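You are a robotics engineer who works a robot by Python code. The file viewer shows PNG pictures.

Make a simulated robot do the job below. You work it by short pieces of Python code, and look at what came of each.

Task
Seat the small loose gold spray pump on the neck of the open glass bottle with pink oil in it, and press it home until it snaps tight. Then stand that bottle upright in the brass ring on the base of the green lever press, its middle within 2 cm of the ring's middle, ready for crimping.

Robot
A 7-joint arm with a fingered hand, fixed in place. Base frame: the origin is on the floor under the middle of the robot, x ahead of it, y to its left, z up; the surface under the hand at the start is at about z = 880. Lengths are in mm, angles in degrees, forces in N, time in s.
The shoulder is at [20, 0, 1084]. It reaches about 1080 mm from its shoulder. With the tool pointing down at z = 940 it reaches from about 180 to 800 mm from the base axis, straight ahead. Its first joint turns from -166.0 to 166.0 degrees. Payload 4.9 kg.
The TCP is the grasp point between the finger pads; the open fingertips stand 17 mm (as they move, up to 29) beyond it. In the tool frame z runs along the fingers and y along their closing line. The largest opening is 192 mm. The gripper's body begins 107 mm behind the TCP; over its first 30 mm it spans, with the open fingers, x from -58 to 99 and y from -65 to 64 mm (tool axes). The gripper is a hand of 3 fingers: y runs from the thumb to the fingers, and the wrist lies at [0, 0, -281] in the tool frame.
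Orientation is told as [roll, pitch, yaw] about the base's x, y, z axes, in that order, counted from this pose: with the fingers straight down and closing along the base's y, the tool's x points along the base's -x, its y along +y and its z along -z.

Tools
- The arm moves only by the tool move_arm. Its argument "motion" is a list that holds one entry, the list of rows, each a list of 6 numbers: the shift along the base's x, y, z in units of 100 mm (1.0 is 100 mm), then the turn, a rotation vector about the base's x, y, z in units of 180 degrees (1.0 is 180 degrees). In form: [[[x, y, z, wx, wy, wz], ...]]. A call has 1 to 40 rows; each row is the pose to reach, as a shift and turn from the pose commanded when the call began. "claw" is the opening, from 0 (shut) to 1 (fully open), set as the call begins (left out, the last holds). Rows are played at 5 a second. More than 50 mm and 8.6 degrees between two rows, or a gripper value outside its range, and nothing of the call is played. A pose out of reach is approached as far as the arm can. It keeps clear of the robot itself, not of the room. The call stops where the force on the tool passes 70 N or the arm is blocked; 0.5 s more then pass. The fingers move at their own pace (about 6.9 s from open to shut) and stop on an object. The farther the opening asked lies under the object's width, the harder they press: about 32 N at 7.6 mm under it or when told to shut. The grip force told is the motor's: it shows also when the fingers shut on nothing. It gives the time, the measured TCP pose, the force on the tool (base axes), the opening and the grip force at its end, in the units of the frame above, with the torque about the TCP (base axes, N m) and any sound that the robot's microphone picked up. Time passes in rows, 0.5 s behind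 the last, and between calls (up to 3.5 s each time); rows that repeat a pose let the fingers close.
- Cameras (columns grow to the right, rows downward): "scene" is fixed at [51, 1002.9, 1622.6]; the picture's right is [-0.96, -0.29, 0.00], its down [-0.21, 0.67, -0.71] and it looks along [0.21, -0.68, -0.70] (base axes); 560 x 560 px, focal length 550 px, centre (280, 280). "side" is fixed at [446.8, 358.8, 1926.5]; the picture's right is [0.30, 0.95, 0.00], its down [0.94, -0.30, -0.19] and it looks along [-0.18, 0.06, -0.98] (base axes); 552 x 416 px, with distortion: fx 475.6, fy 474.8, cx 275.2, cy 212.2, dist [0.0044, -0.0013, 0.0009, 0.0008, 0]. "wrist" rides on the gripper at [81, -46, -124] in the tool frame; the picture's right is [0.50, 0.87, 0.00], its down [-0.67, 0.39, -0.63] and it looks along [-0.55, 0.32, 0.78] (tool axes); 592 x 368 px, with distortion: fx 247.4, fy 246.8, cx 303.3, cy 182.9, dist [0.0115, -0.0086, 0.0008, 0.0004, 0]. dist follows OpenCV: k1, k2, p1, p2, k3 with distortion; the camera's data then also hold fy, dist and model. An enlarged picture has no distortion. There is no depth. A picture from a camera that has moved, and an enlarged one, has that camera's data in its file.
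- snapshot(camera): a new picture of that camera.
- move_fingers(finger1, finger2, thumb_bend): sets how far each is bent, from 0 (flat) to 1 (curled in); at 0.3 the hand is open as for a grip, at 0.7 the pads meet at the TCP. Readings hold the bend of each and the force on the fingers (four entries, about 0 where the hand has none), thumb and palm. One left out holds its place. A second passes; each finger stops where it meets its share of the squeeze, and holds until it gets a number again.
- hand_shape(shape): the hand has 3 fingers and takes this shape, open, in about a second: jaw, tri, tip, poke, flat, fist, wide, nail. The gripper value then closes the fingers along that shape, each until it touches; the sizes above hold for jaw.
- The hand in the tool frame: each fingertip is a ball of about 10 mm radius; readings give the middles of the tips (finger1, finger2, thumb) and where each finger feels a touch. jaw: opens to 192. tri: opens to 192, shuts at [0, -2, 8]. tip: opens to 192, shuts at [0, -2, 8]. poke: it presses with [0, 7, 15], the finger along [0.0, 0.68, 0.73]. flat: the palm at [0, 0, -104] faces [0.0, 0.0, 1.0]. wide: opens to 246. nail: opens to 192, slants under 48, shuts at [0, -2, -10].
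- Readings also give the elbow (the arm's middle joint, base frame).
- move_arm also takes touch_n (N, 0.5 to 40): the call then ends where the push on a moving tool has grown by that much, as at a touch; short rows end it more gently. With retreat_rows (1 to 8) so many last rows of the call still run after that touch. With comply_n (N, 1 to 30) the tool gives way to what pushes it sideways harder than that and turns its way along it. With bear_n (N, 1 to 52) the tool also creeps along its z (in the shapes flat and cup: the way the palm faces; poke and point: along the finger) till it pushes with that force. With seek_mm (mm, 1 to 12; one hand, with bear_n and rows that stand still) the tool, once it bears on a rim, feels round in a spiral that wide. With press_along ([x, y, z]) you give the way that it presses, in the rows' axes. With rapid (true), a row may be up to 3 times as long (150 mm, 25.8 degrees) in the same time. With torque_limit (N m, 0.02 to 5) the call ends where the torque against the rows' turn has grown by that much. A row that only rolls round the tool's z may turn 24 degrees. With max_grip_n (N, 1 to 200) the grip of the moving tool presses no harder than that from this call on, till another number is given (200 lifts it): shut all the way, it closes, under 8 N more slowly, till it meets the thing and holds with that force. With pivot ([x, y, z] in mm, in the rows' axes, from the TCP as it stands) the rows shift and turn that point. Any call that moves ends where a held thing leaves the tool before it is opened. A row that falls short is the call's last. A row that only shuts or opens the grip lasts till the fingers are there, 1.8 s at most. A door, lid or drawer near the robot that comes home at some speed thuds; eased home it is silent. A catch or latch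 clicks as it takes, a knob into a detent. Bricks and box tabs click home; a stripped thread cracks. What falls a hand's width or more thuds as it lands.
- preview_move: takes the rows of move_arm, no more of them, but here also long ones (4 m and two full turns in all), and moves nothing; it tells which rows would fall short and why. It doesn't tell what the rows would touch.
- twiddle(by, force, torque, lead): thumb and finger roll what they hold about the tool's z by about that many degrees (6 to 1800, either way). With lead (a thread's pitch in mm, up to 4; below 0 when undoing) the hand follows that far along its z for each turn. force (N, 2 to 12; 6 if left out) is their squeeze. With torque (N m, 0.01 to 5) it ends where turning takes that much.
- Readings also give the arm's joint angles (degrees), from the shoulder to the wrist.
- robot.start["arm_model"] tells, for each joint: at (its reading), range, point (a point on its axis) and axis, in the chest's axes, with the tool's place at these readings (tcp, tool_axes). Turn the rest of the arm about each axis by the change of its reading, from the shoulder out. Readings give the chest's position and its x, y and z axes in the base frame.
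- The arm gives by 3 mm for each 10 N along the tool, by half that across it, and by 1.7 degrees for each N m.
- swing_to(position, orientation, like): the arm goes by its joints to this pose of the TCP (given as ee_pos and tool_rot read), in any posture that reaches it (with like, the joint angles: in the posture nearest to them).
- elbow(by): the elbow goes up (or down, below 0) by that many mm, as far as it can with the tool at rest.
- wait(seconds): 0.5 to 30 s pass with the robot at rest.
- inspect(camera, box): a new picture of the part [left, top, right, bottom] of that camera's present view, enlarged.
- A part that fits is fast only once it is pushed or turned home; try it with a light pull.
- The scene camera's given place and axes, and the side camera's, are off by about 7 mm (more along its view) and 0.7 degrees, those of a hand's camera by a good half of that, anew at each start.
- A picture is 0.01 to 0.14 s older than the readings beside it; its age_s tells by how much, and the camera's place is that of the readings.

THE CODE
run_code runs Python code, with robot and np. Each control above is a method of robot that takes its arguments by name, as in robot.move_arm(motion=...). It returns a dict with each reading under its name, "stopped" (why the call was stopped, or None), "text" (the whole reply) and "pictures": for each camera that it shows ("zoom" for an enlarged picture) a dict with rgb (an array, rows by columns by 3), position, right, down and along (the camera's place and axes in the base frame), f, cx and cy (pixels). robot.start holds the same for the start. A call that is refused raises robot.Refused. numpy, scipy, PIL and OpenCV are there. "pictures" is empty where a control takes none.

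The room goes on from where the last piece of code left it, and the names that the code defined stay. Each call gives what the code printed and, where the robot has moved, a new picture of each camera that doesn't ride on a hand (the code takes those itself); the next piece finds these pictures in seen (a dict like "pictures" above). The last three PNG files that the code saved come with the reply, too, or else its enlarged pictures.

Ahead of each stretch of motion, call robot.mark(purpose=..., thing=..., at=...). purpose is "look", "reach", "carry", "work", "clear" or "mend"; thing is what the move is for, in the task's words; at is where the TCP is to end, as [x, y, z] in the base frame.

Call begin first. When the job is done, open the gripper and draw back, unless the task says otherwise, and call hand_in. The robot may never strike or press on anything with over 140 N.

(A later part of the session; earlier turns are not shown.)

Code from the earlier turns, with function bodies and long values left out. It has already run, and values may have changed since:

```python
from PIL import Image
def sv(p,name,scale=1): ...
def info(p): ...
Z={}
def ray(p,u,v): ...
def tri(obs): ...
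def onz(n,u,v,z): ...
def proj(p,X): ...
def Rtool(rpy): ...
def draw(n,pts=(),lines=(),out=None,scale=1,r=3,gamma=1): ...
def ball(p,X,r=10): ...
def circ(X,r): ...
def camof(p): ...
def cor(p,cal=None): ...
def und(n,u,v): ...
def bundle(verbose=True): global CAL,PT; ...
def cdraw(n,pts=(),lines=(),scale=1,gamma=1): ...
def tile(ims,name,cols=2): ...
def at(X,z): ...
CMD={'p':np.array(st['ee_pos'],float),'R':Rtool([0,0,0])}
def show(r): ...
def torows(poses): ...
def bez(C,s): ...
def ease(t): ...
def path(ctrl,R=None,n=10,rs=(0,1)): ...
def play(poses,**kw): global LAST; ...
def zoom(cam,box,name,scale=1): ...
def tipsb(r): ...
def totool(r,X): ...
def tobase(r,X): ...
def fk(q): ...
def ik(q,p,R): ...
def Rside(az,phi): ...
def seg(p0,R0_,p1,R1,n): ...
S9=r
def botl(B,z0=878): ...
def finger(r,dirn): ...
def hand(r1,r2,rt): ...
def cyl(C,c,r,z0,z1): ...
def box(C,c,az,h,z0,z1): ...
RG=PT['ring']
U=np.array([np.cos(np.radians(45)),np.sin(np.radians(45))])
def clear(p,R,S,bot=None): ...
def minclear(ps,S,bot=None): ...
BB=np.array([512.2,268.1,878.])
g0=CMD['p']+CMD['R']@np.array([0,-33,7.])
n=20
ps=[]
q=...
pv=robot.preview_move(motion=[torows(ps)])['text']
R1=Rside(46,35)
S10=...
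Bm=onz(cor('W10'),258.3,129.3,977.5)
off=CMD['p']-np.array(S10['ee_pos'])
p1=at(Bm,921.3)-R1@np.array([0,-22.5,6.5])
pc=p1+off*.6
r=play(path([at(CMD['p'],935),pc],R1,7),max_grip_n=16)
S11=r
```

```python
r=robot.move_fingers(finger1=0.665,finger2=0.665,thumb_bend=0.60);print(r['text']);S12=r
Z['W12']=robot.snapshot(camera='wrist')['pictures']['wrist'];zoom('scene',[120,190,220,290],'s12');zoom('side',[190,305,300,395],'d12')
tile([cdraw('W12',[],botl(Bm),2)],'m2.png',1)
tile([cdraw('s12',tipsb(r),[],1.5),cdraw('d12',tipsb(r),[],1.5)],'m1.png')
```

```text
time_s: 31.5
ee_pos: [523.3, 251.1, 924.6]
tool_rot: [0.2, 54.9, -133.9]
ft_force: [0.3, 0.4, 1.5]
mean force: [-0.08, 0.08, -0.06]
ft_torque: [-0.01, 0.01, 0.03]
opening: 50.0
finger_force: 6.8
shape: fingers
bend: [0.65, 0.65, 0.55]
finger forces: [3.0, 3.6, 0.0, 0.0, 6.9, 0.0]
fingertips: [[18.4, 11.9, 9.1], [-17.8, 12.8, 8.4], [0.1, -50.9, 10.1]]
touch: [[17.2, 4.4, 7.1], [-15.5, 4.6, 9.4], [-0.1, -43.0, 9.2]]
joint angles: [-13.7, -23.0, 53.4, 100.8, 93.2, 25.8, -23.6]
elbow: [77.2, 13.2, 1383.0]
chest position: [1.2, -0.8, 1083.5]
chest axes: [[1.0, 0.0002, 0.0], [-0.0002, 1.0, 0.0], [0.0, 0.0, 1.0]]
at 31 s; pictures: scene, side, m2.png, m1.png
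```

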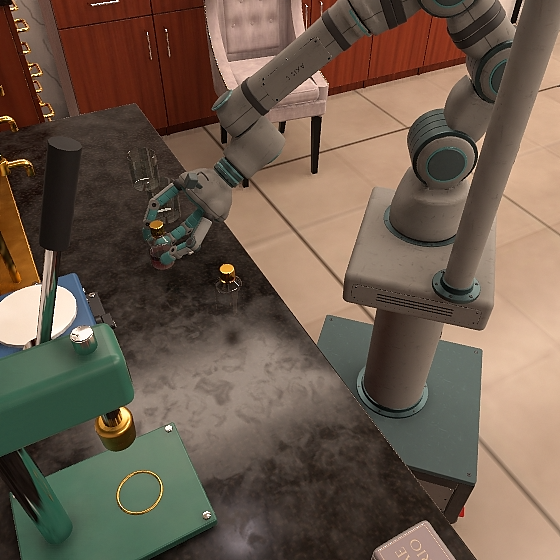

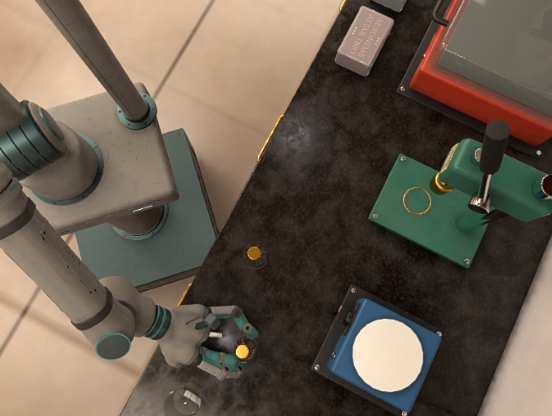

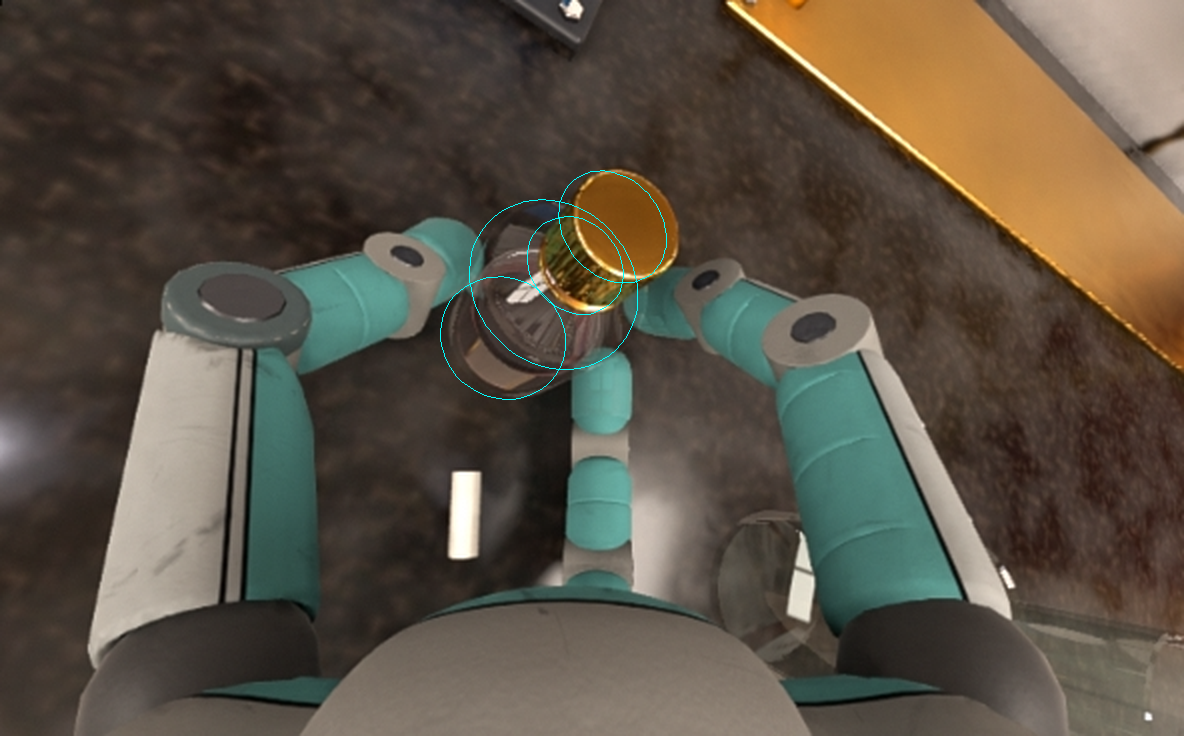

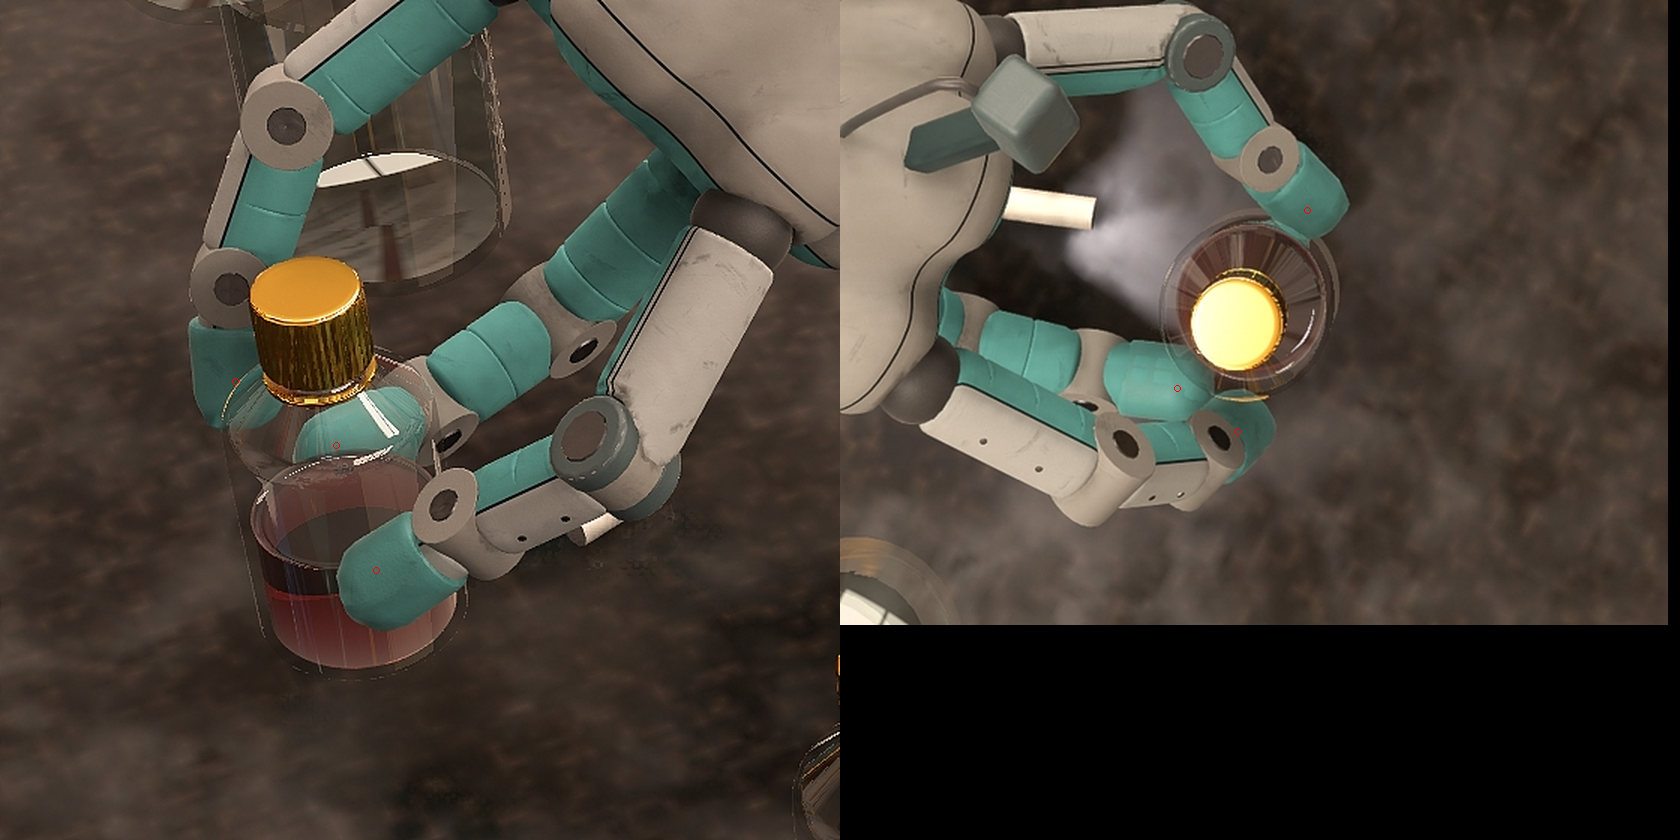

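```python
robot.mark(purpose='carry',thing='glass bottle with pink oil',at=[347,714,939])
r=play(path([CMD['p']+[0,0,14]],None,4));S13=r
Z['W13']=robot.snapshot(camera='wrist')['pictures']['wrist'];zoom('scene',[120,190,220,290],'s13');zoom('side',[190,305,300,395],'d13')
B13=onz(cor('W12'),313,112,977.5);capT=totool(S12,B13);print(B13,capT)
tile([cdraw('W13',[],botl(tobase(r,capT),tobase(r,capT)[2]-99.5),2)],'m2.png',1)
tile([cdraw('s13',tipsb(r),[],1.5),cdraw('d13',tipsb(r),[],1.5)],'m1.png')
```

```text
time_s: 32.6
ee_pos: [523.8, 252.3, 939.7]
tool_rot: [0.4, 54.8, -133.7]
ft_force: [0.3, -0.3, -1.7]
ft_torque: [-0.06, -0.02, 0.01]
opening: 49.3
finger_force: 11.4
shape: fingers
bend: [0.67, 0.66, 0.54]
finger forces: [6.3, 5.1, 0.0, 0.0, 11.2, 0.0]
fingertips: [[15.9, 8.7, 7.1], [-18.1, 7.7, 6.5], [0.2, -54.6, 11.8]]
touch: [[15.1, 0.3, 6.2], [-17.7, 1.0, 11.2], [-0.2, -47.2, 11.9]]
joint angles: [-14.2, -23.1, 50.5, 102.3, 90.4, 25.3, -20.2]
elbow: [64.8, 12.5, 1394.8]
joints allow a turn about the tool's z of: [210.0, -190.0]
chest position: [1.3, -0.8, 1083.5]
chest axes: [[1.0, 0.0002, -0.0001], [-0.0002, 1.0, -0.0001], [0.0001, 0.0001, 1.0]]
[512.9 270.7 977.5] [ 47.25422445 -20.99783925 -24.83664669]
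at 33 s; pictures: scene, side, m2.png, m1.png
```

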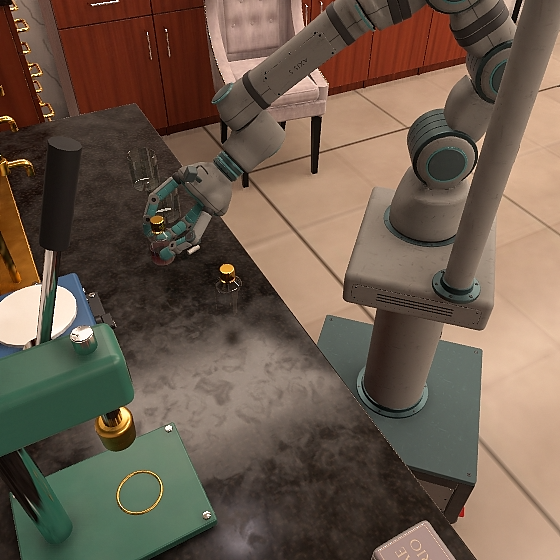

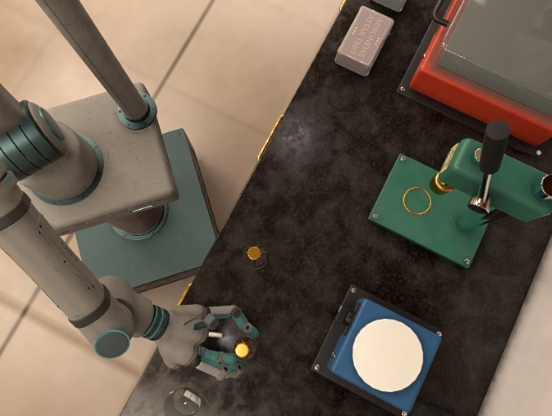

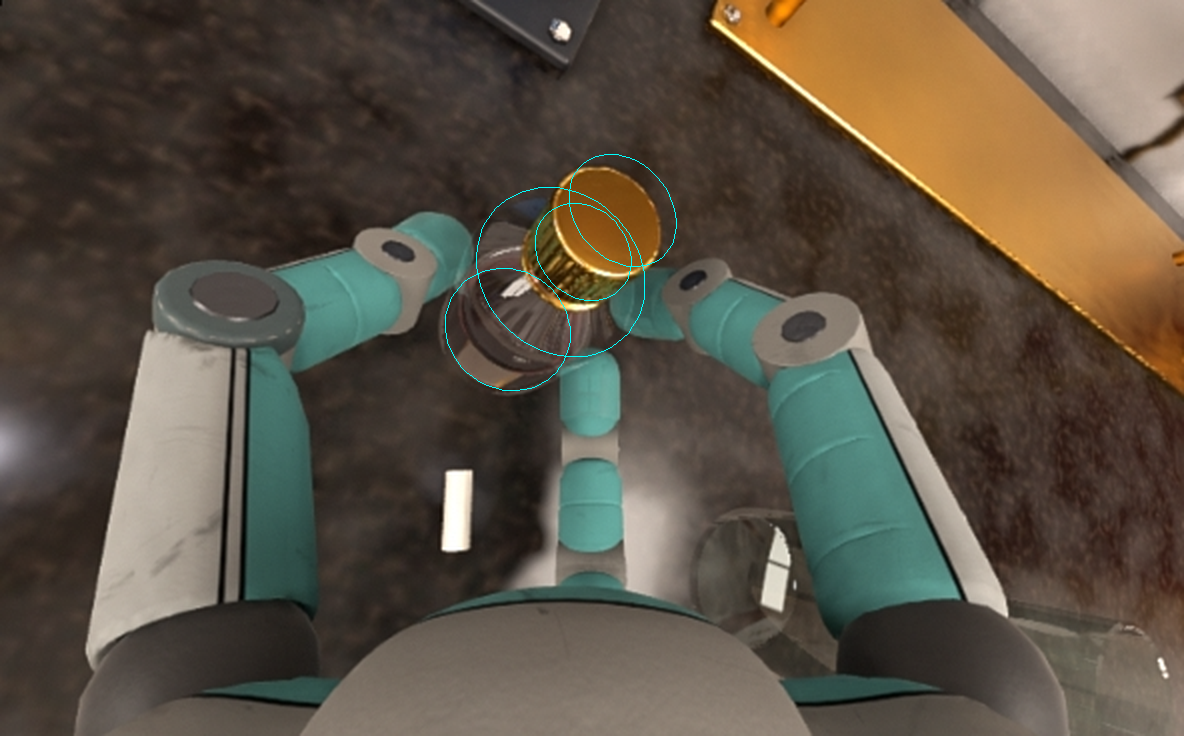

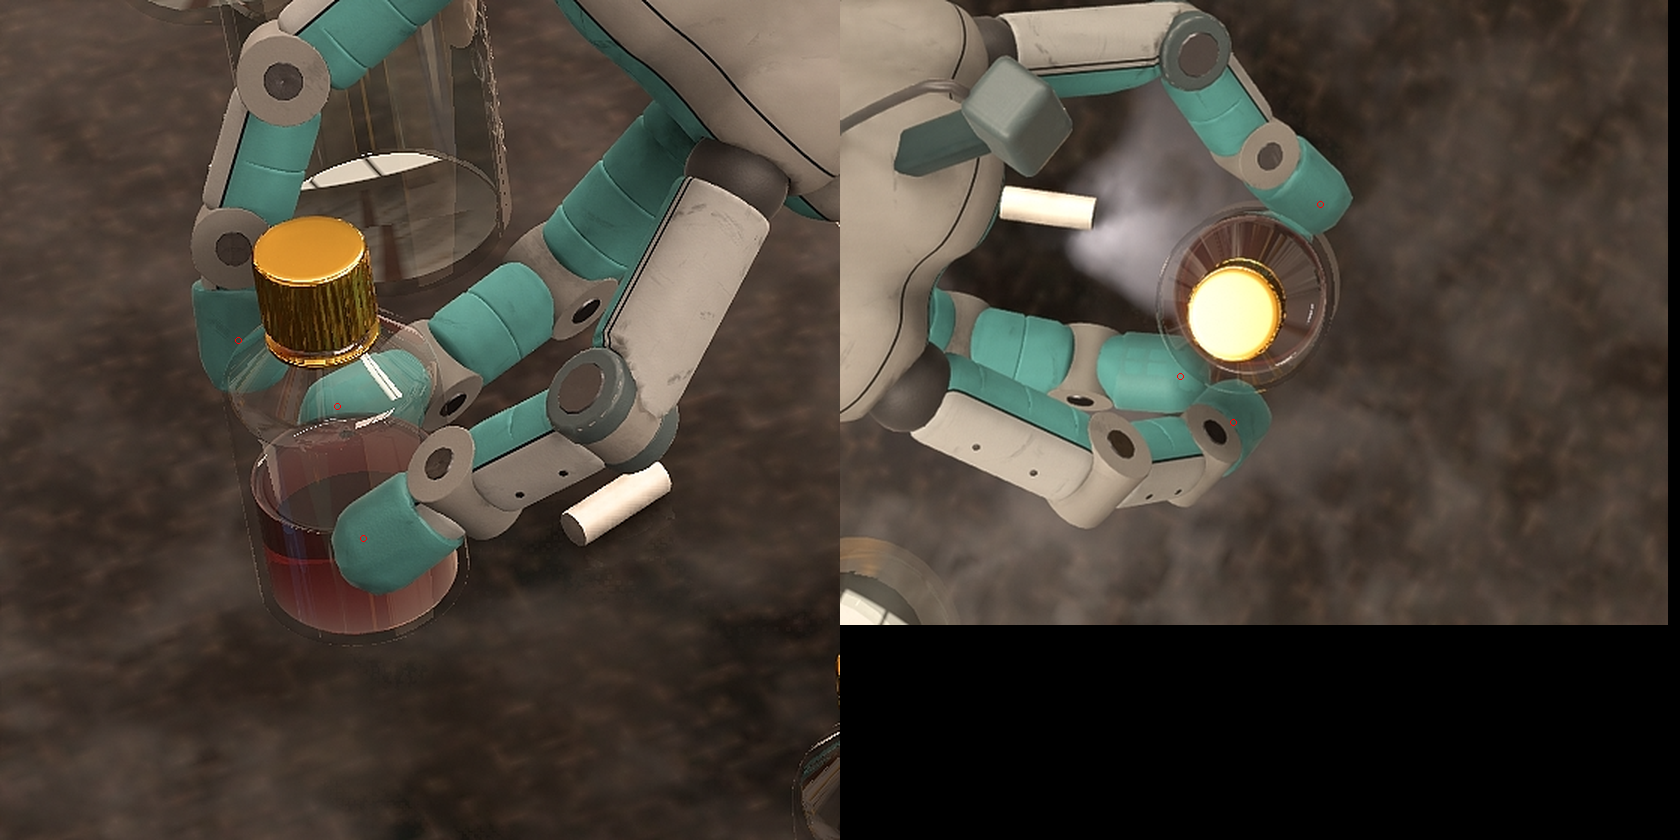

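```python
Z['W13b']=robot.snapshot(camera='wrist')['pictures']['wrist']
a=Z['W13']['rgb'].astype(float);b=Z['W13b']['rgb'].astype(float)
tile([Image.fromarray(np.clip(np.abs(a-b)*3,0,255).astype(np.uint8)),Image.fromarray(b.astype(np.uint8))],'m1.png')
capT=totool(S13,onz(cor('W13'),303.5,110.5,991));print(capT)
up=Rtool(S13['tool_rot']).T@[0,0,1]
HS=np.r_[hand(19,20,55),[np.r_[capT-up*d,rr] for d,rr in [(13,14),(50,26),(78,28)]]]
botT=capT-99.5*up
def carry(ctrl,az2,n):
    b0=CMD['p']+CMD['R']@botT;out=[]
    for k in range(1,n+1):
        s=ease(k/n);R=Rside(46+(az2-46)*ease(s/.8),35);out.append((bez([b0]+ctrl,s)-R@botT,R))
    return out
for az2 in [72,80]:
    d=np.array([np.cos(np.radians(az2)),np.sin(np.radians(az2)),0])
    pre=at(RG,914)-45*d
    for ctrl in ([[505,300,985],[400,450,985],[305,590,935],pre],[[500,320,1010],[400,450,1000],[305,590,940],pre]):
        ps=carry(ctrl,az2,28);print(az2,minclear(ps,HS),max(p[2] for p,R in ps))
    R2=Rside(az2,35);print('final',clear(at(RG,892)-R2@botT,R2,hand(29,29,81)),clear(at(RG,914)-R2@botT,R2,HS))
    q=np.array(S13['joint angles'])
    for k,(p,R) in enumerate(ps):
        q=ik(q,p,R)
        if k%3==0: print(p.round(),q.round())
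```

```text
[ 43.90004572 -23.42878844 -26.92764115]
72 {'table': (6, 0), 'bar': (33, 0), 'beaker': (41, 0), 'capped': (45, 14), 'stirrer': (58, 14), 'pbase': (10, 27), 'die': (32, 26), 'head': (47, 26), 'col': (102, 27), 'hub': (102, 25)} 1011.508555612363
72 {'table': (6, 0), 'bar': (33, 0), 'beaker': (42, 0), 'capped': (53, 14), 'stirrer': (60, 14), 'pbase': (10, 27), 'die': (32, 26), 'head': (47, 26), 'col': (102, 27), 'hub': (102, 25)} 1025.6863872485383
final {'table': 22, 'bar': 328, 'beaker': 389, 'capped': 126, 'stirrer': 110, 'pbase': 3, 'die': 20, 'head': 21, 'col': 52, 'hub': 84} {'table': 29, 'bar': 340, 'beaker': 396, 'capped': 141, 'stirrer': 120, 'pbase': 10, 'die': 19, 'head': 8, 'col': 57, 'hub': 74}
[524. 252. 939.] [-14. -23.  51. 102.  91.  26. -20.]
[521. 263. 960.] [-16. -23.  46. 104.  87.  24. -15.]
[509. 291. 993.] [-22. -22.  39. 108.  80.  22.  -5.]
[ 481.  342. 1019.] [-29. -20.  32. 110.  74.  20.   3.]
[ 438.  415. 1026.] [-38. -17.  30. 108.  72.  20.   6.]
[ 392.  497. 1014.] [-47. -12.  31. 103.  74.  18.   4.]
[357. 572. 993.] [-55.  -5.  33.  95.  77.  14.   4.]
[339. 628. 975.] [-61.   2.  32.  89.  78.   9.   6.]
[336. 661. 965.] [-63.   9.  29.  86.  77.   8.   8.]
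[337. 671. 962.] [-64.  11.  28.  85.  76.   7.   9.]
80 {'table': (6, 0), 'bar': (33, 0), 'beaker': (41, 0), 'capped': (45, 14), 'stirrer': (57, 14), 'pbase': (10, 27), 'die': (32, 27), 'head': (42, 27), 'col': (95, 27), 'hub': (98, 26)} 1011.508555612363
80 {'table': (6, 0), 'bar': (33, 0), 'beaker': (42, 0), 'capped': (56, 15), 'stirrer': (59, 14), 'pbase': (10, 27), 'die': (32, 26), 'head': (42, 27), 'col': (95, 27), 'hub': (98, 26)} 1025.6863872485383
final {'table': 22, 'bar': 310, 'beaker': 367, 'capped': 116, 'stirrer': 102, 'pbase': 3, 'die': 20, 'head': 20, 'col': 47, 'hub': 80} {'table': 29, 'bar': 323, 'beaker': 374, 'capped': 131, 'stirrer': 108, 'pbase': 10, 'die': 19, 'head': 6, 'col': 51, 'hub': 70}
[524. 252. 939.] [-14. -23.  51. 102.  91.  26. -20.]
[521. 263. 960.] [-16. -23.  46. 104.  87.  24. -15.]
[509. 291. 993.] [-21. -22.  39. 107.  80.  23.  -6.]
[ 482.  343. 1019.] [-28. -20.  33. 108.  73.  23.   1.]
[ 440.  417. 1026.] [-36. -17.  32. 105.  71.  26.   2.]
[ 394.  500. 1014.] [-44. -11.  33.  99.  73.  27.  -0.]
[360. 575. 993.] [-52.  -3.  34.  92.  75.  24.  -1.]
[344. 630. 975.] [-57.   4.  33.  86.  76.  19.   1.]
[343. 663. 965.] [-59.   9.  32.  81.  75.  18.   3.]
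[344. 673. 962.] [-60.  11.  31.  80.  74.  17.   4.]
at 33 s; pictures: m1.png
```

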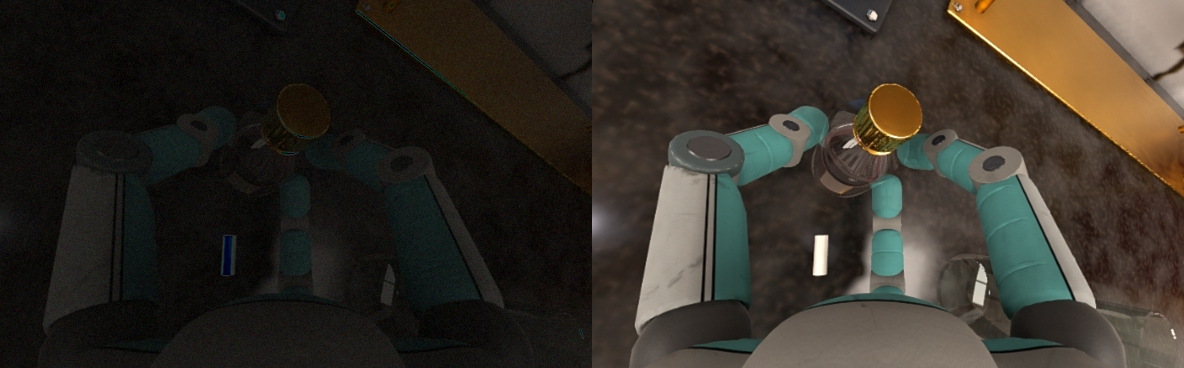

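```python
az2=80;d=np.array([np.cos(np.radians(az2)),np.sin(np.radians(az2)),0]);pre=at(RG,914)-48*d;R2=Rside(az2,35)
ps=carry([[505,300,990],[405,450,988],[305,590,938],pre],az2,30)
pv=robot.preview_move(motion=[torows(ps)])['text'];print(pv,minclear(ps,HS))
if pv.startswith('every row'):
    robot.mark(purpose='carry',thing='glass bottle with pink oil',at=[float(v) for v in (at(RG,892)-R2@botT).round(1)])
    r=play(ps);S14=r
    Z['W14']=robot.snapshot(camera='wrist')['pictures']['wrist'];zoom('scene',[20,300,280,560],'s14');zoom('side',[320,125,520,290],'d14')
    V=np.array([-U[1],U[0]])
    def rect(z,f=36,w=33): return np.array([at(RG[:2]+a*U+b*V,z) for a,b in [(140,-w),(-f,-w),(-f,w),(140,w)]])
    cam=tobase(r,[85,-48,-130]);ct=tobase(r,capT)
    tile([cdraw('W14',[],botl(ct,ct[2]-99.5)+[circ(RG,30)],2)],'m2.png',1)
    tile([cdraw(n,tipsb(r),botl(ct,ct[2]-99.5)+[rect(1118),rect(1210),ball(cor(n),cam,24),circ(at(RG,1040),21.5)],1.7) for n in ['s14','d14']],'m1.png')
```

```text
every row is in reach
fingertips at the last pose, as now bent (base frame): [[353.0, 683.0, 972.0], [349.0, 664.0, 945.0], [291.0, 688.0, 957.0]] {'table': (6, 0), 'bar': (33, 0), 'beaker': (41, 0), 'capped': (48, 15), 'stirrer': (57, 15), 'pbase': (10, 29), 'die': (34, 28), 'head': (45, 29), 'col': (98, 29), 'hub': (99, 28)}
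time_s: 38.8
ee_pos: [343.2, 670.1, 963.9]
tool_rot: [-0.2, 55.2, -99.9]
ft_force: [-0.6, -0.1, -1.3]
ft_torque: [-0.02, -0.03, 0.01]
opening: 49.3
finger_force: 11.1
shape: fingers
bend: [0.67, 0.66, 0.54]
finger forces: [6.2, 5.0, 0.1, 0.1, 11.2, 0.1]
fingertips: [[15.9, 8.7, 7.1], [-18.1, 7.7, 6.5], [0.2, -54.6, 11.8]]
touch: [[14.7, 1.1, 6.3], [-17.4, 1.2, 12.3], [0.8, -47.2, 11.2]]
joint angles: [-59.4, 9.4, 33.1, 79.3, 74.5, 17.6, 4.1]
elbow: [111.5, 156.9, 1368.9]
joints allow a turn about the tool's z of: [180.0, -210.0]
chest position: [1.2, -0.8, 1083.5]
chest axes: [[1.0, 0.0002, 0.0], [-0.0002, 1.0, -0.0001], [0.0, 0.0001, 1.0]]
at 39 s; pictures: scene, side, m2.png, m1.png
```

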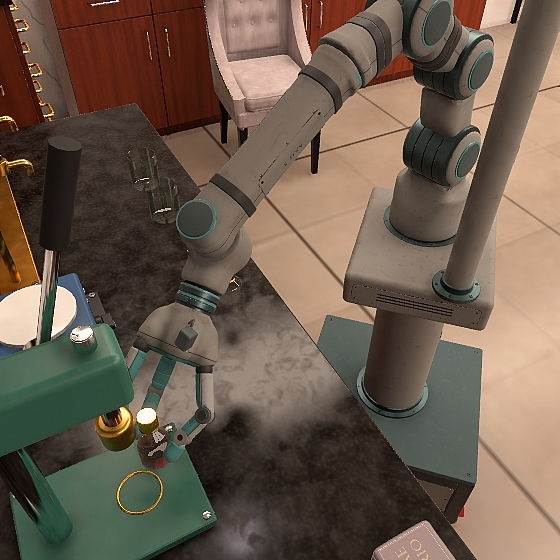

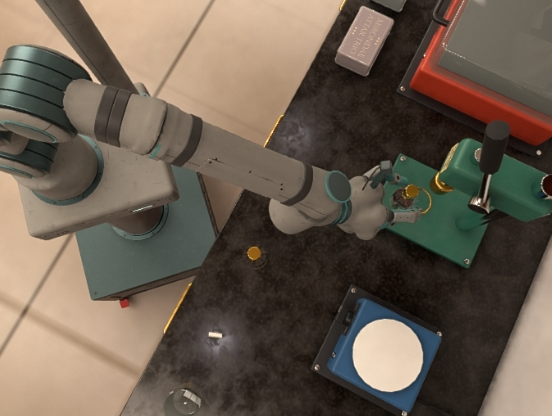

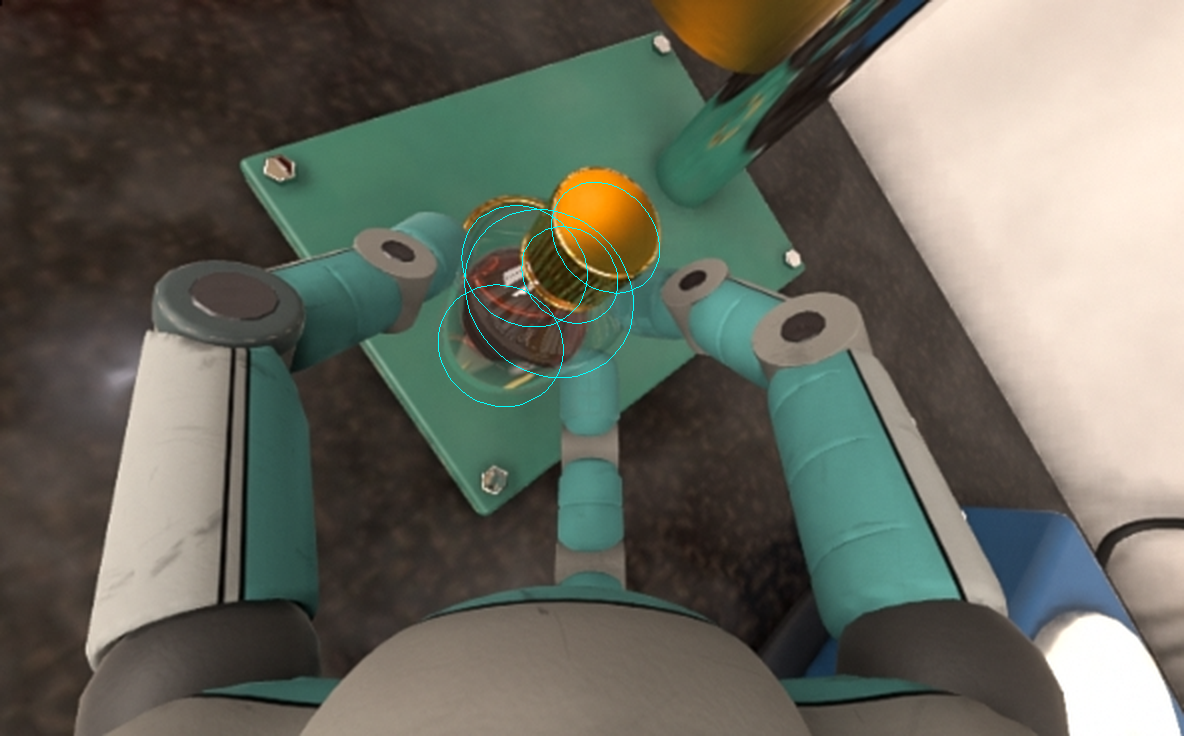

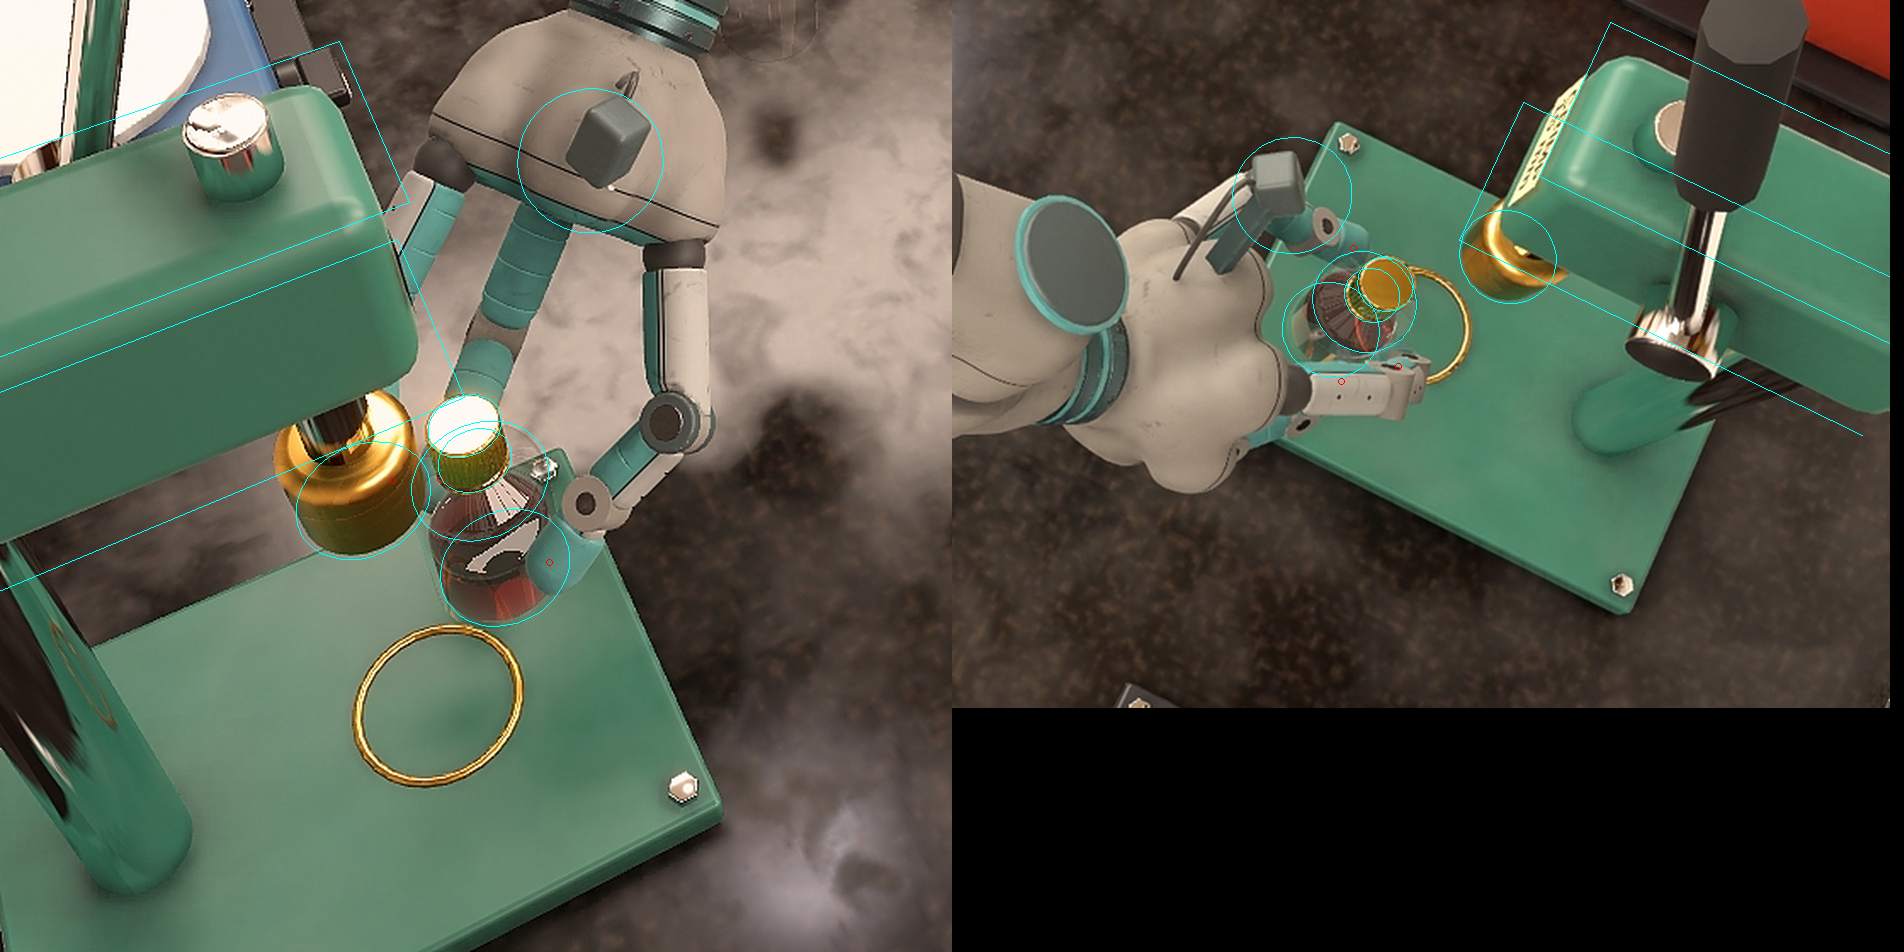

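```python
for n,s in [('W11',S11),('W12',S12),('W13',S13),('W13b',S13),('W14',S14)]: print(n,totool(s,Z[n]['position']).round(1),(Z[n]['along']@Rtool(s['tool_rot'])).round(3),(Z[n]['right']@Rtool(s['tool_rot'])).round(3))
sn=robot.snapshot(camera='wrist');print(sn['text']);Z['W14b']=sn['pictures']['wrist']
zoom('scene',[90,400,210,520],'s14b');zoom('side',[372,172,448,229],'d14b');zoom('wrist',[110,65,420,260],'w14c')
ct=tobase(S14,capT);print(ct)
tile([cdraw(n,[],botl(ct,ct[2]-99.5)[::2]+[circ(RG,30)],1.7,.8) for n in ['s14b','d14b']],'m1.png')
tile([cdraw('w14c',[PT['bolt1'],PT['bolt2'],PT['bolt3']],botl(ct,ct[2]-99.5)[::2]+[circ(RG,30)],2.5,.8)],'m2.png',1)
```

```text
W11 [  81.3  -48.8 -123.3] [-0.549  0.318  0.773] [0.501 0.865 0.   ]
W12 [  81.2  -48.6 -123.4] [-0.549  0.317  0.774] [0.501 0.865 0.001]
W13 [  78.2  -46.7 -123.6] [-0.546  0.316  0.775] [ 0.501  0.866 -0.   ]
W13b [  78.2  -46.7 -123.6] [-0.546  0.316  0.775] [ 0.501  0.866 -0.   ]
W14 [  81.4  -48.3 -123.7] [-0.548  0.314  0.775] [0.498 0.867 0.001]
taken
[ 320.70723796  676.94480428 1015.36303829]
at 39 s; pictures: m1.png, m2.png
```

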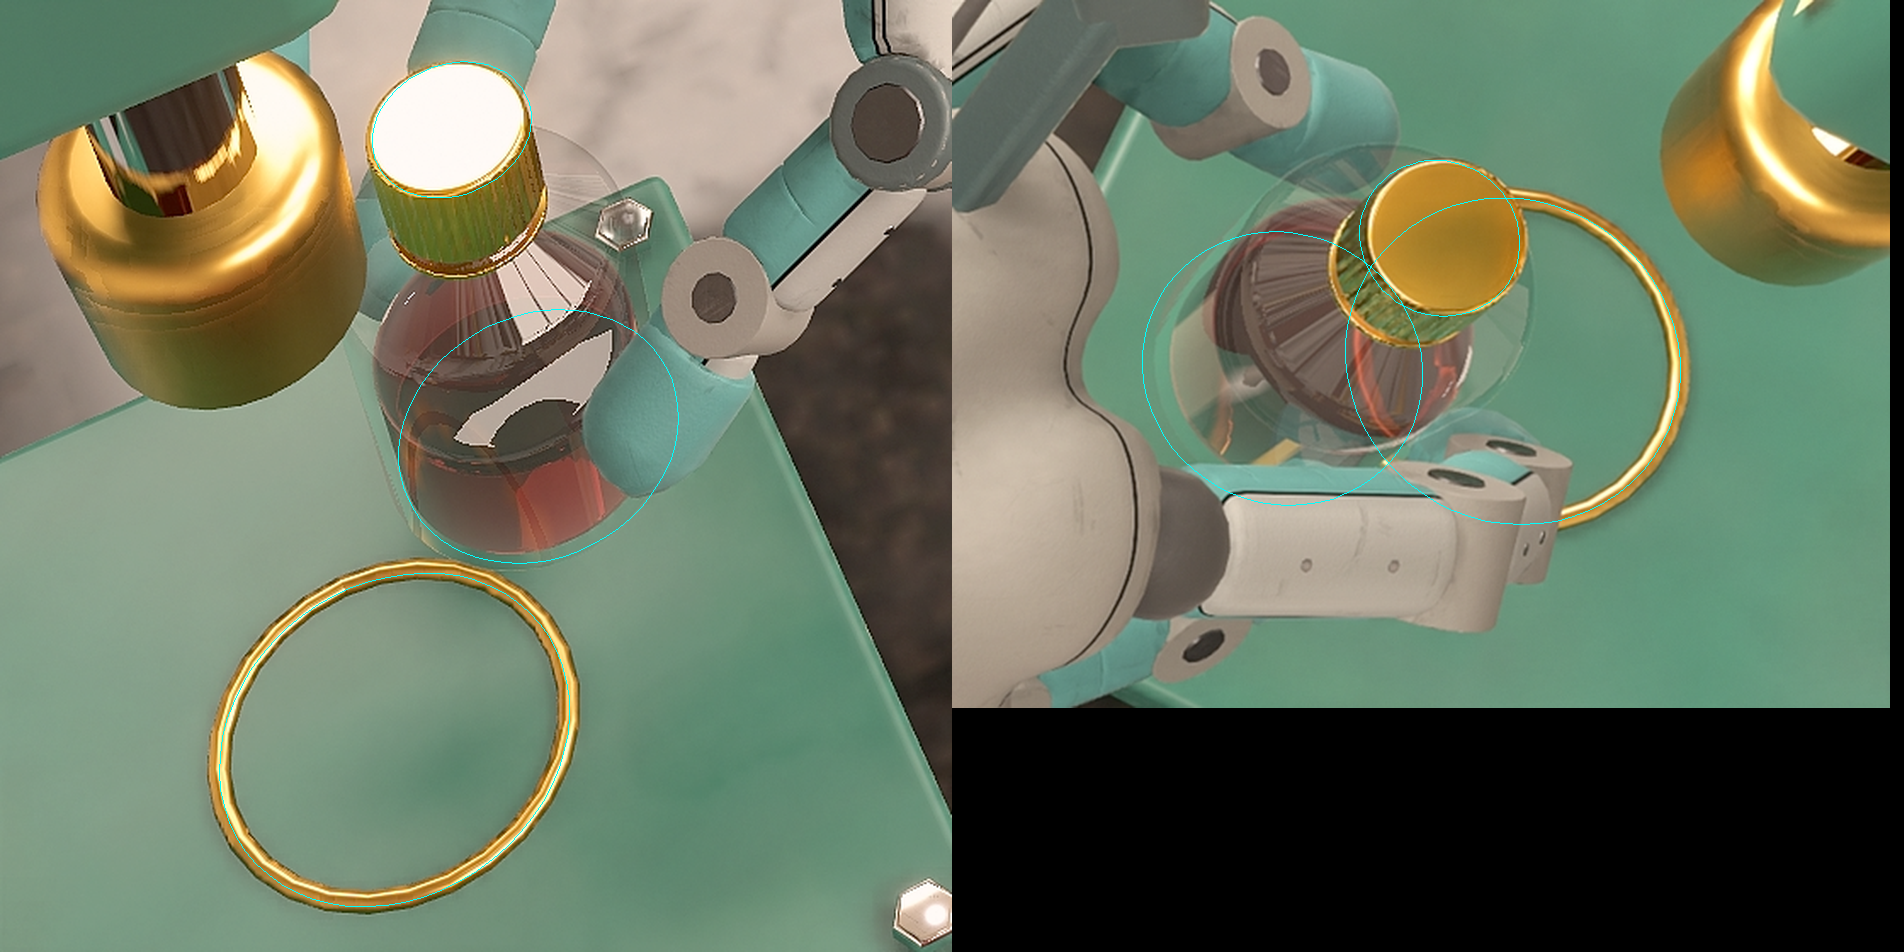

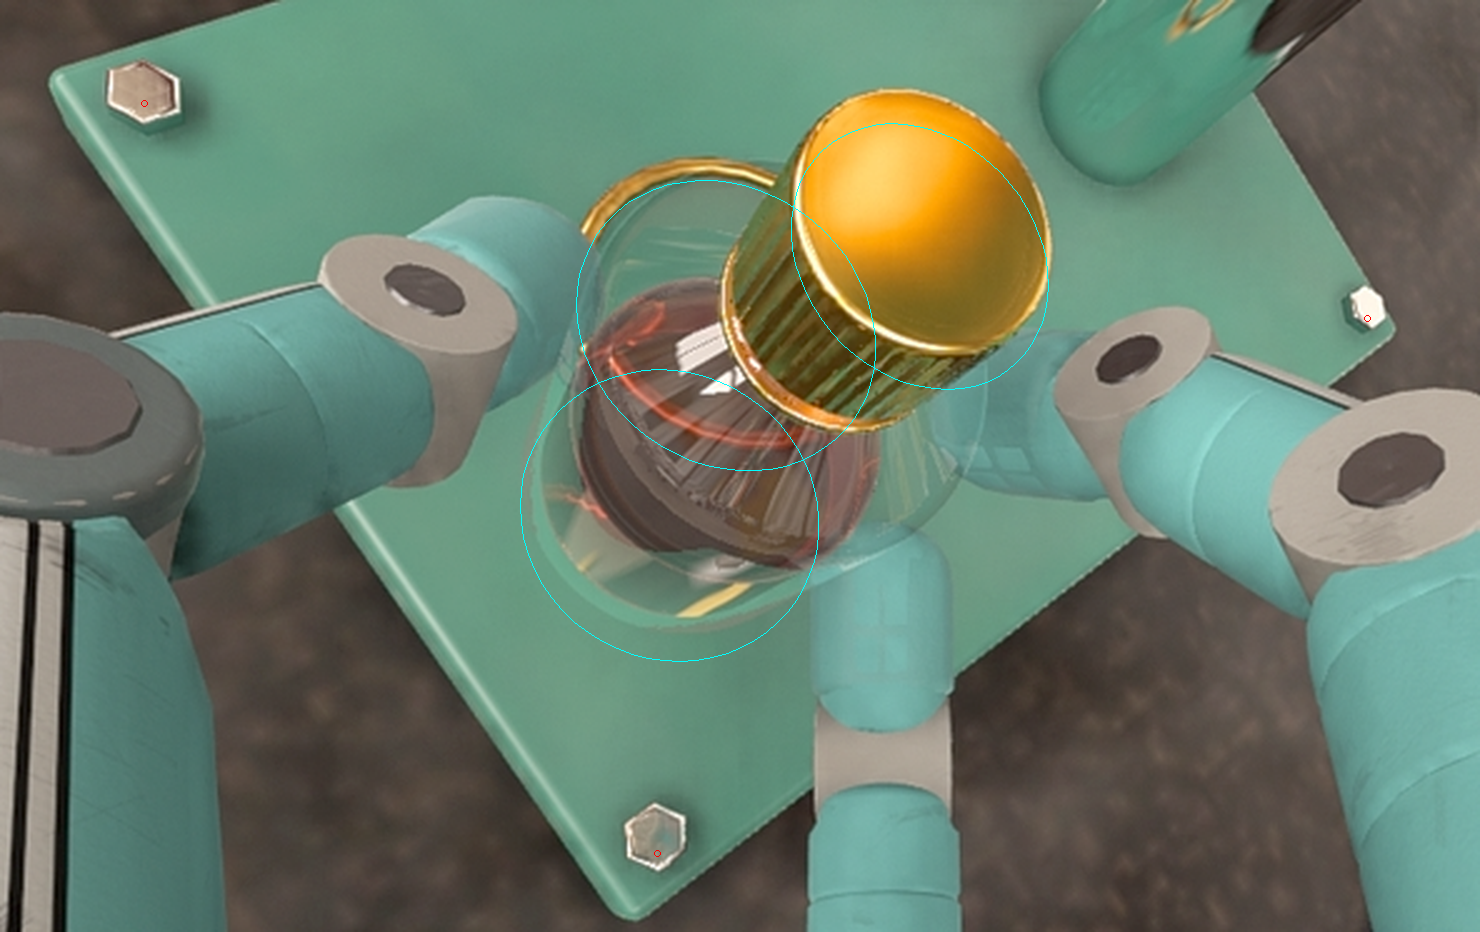

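```python
p0=CMD['p'].copy()
r=play(path([p0+[5,32,-6],p0+[7.2,45.7,-15]],None,8));S15=r
bot=np.array([321.7,679.1,915.5])+np.array(r['ee_pos'])-np.array(S14['ee_pos']);print(bot,RG)
zoom('scene',[90,420,200,530],'s15');zoom('side',[382,168,458,225],'d15');zoom('wrist',[170,85,390,225],'w15')
tile([cdraw(n,[],botl(bot,bot[2])[::2]+[circ(RG,30)],1.7,.8) for n in ['s15','d15']],'m1.png')
tile([cdraw('w15',[],[],2.5,.8)],'m2.png',1)
```

```text
time_s: 40.7
ee_pos: [349.1, 715.9, 948.7]
tool_rot: [-0.2, 55.2, -100.0]
ft_force: [0.2, 0.5, -0.7]
ft_torque: [0.01, -0.05, 0.02]
opening: 49.3
finger_force: 10.7
shape: fingers
bend: [0.67, 0.66, 0.54]
finger forces: [6.1, 5.0, 0.0, 0.0, 11.1, 0.0]
fingertips: [[15.9, 8.7, 7.1], [-18.1, 7.7, 6.5], [0.2, -54.6, 11.8]]
touch: [[15.6, 1.3, 6.2], [-17.0, 0.9, 12.2], [0.8, -46.9, 10.2]]
joint angles: [-61.6, 18.5, 29.6, 72.8, 71.0, 16.2, 9.0]
elbow: [124.5, 192.0, 1346.7]
joints allow a turn about the tool's z of: [170.0, -220.0]
chest position: [1.2, -0.8, 1083.5]
chest axes: [[1.0, 0.0002, -0.0001], [-0.0002, 1.0, -0.0001], [0.0001, 0.0001, 1.0]]
[327.6 724.9 900.3] [328.89604263 724.83922564 892.18899478]
at 41 s; pictures: scene, side, m1.png, m2.png
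```

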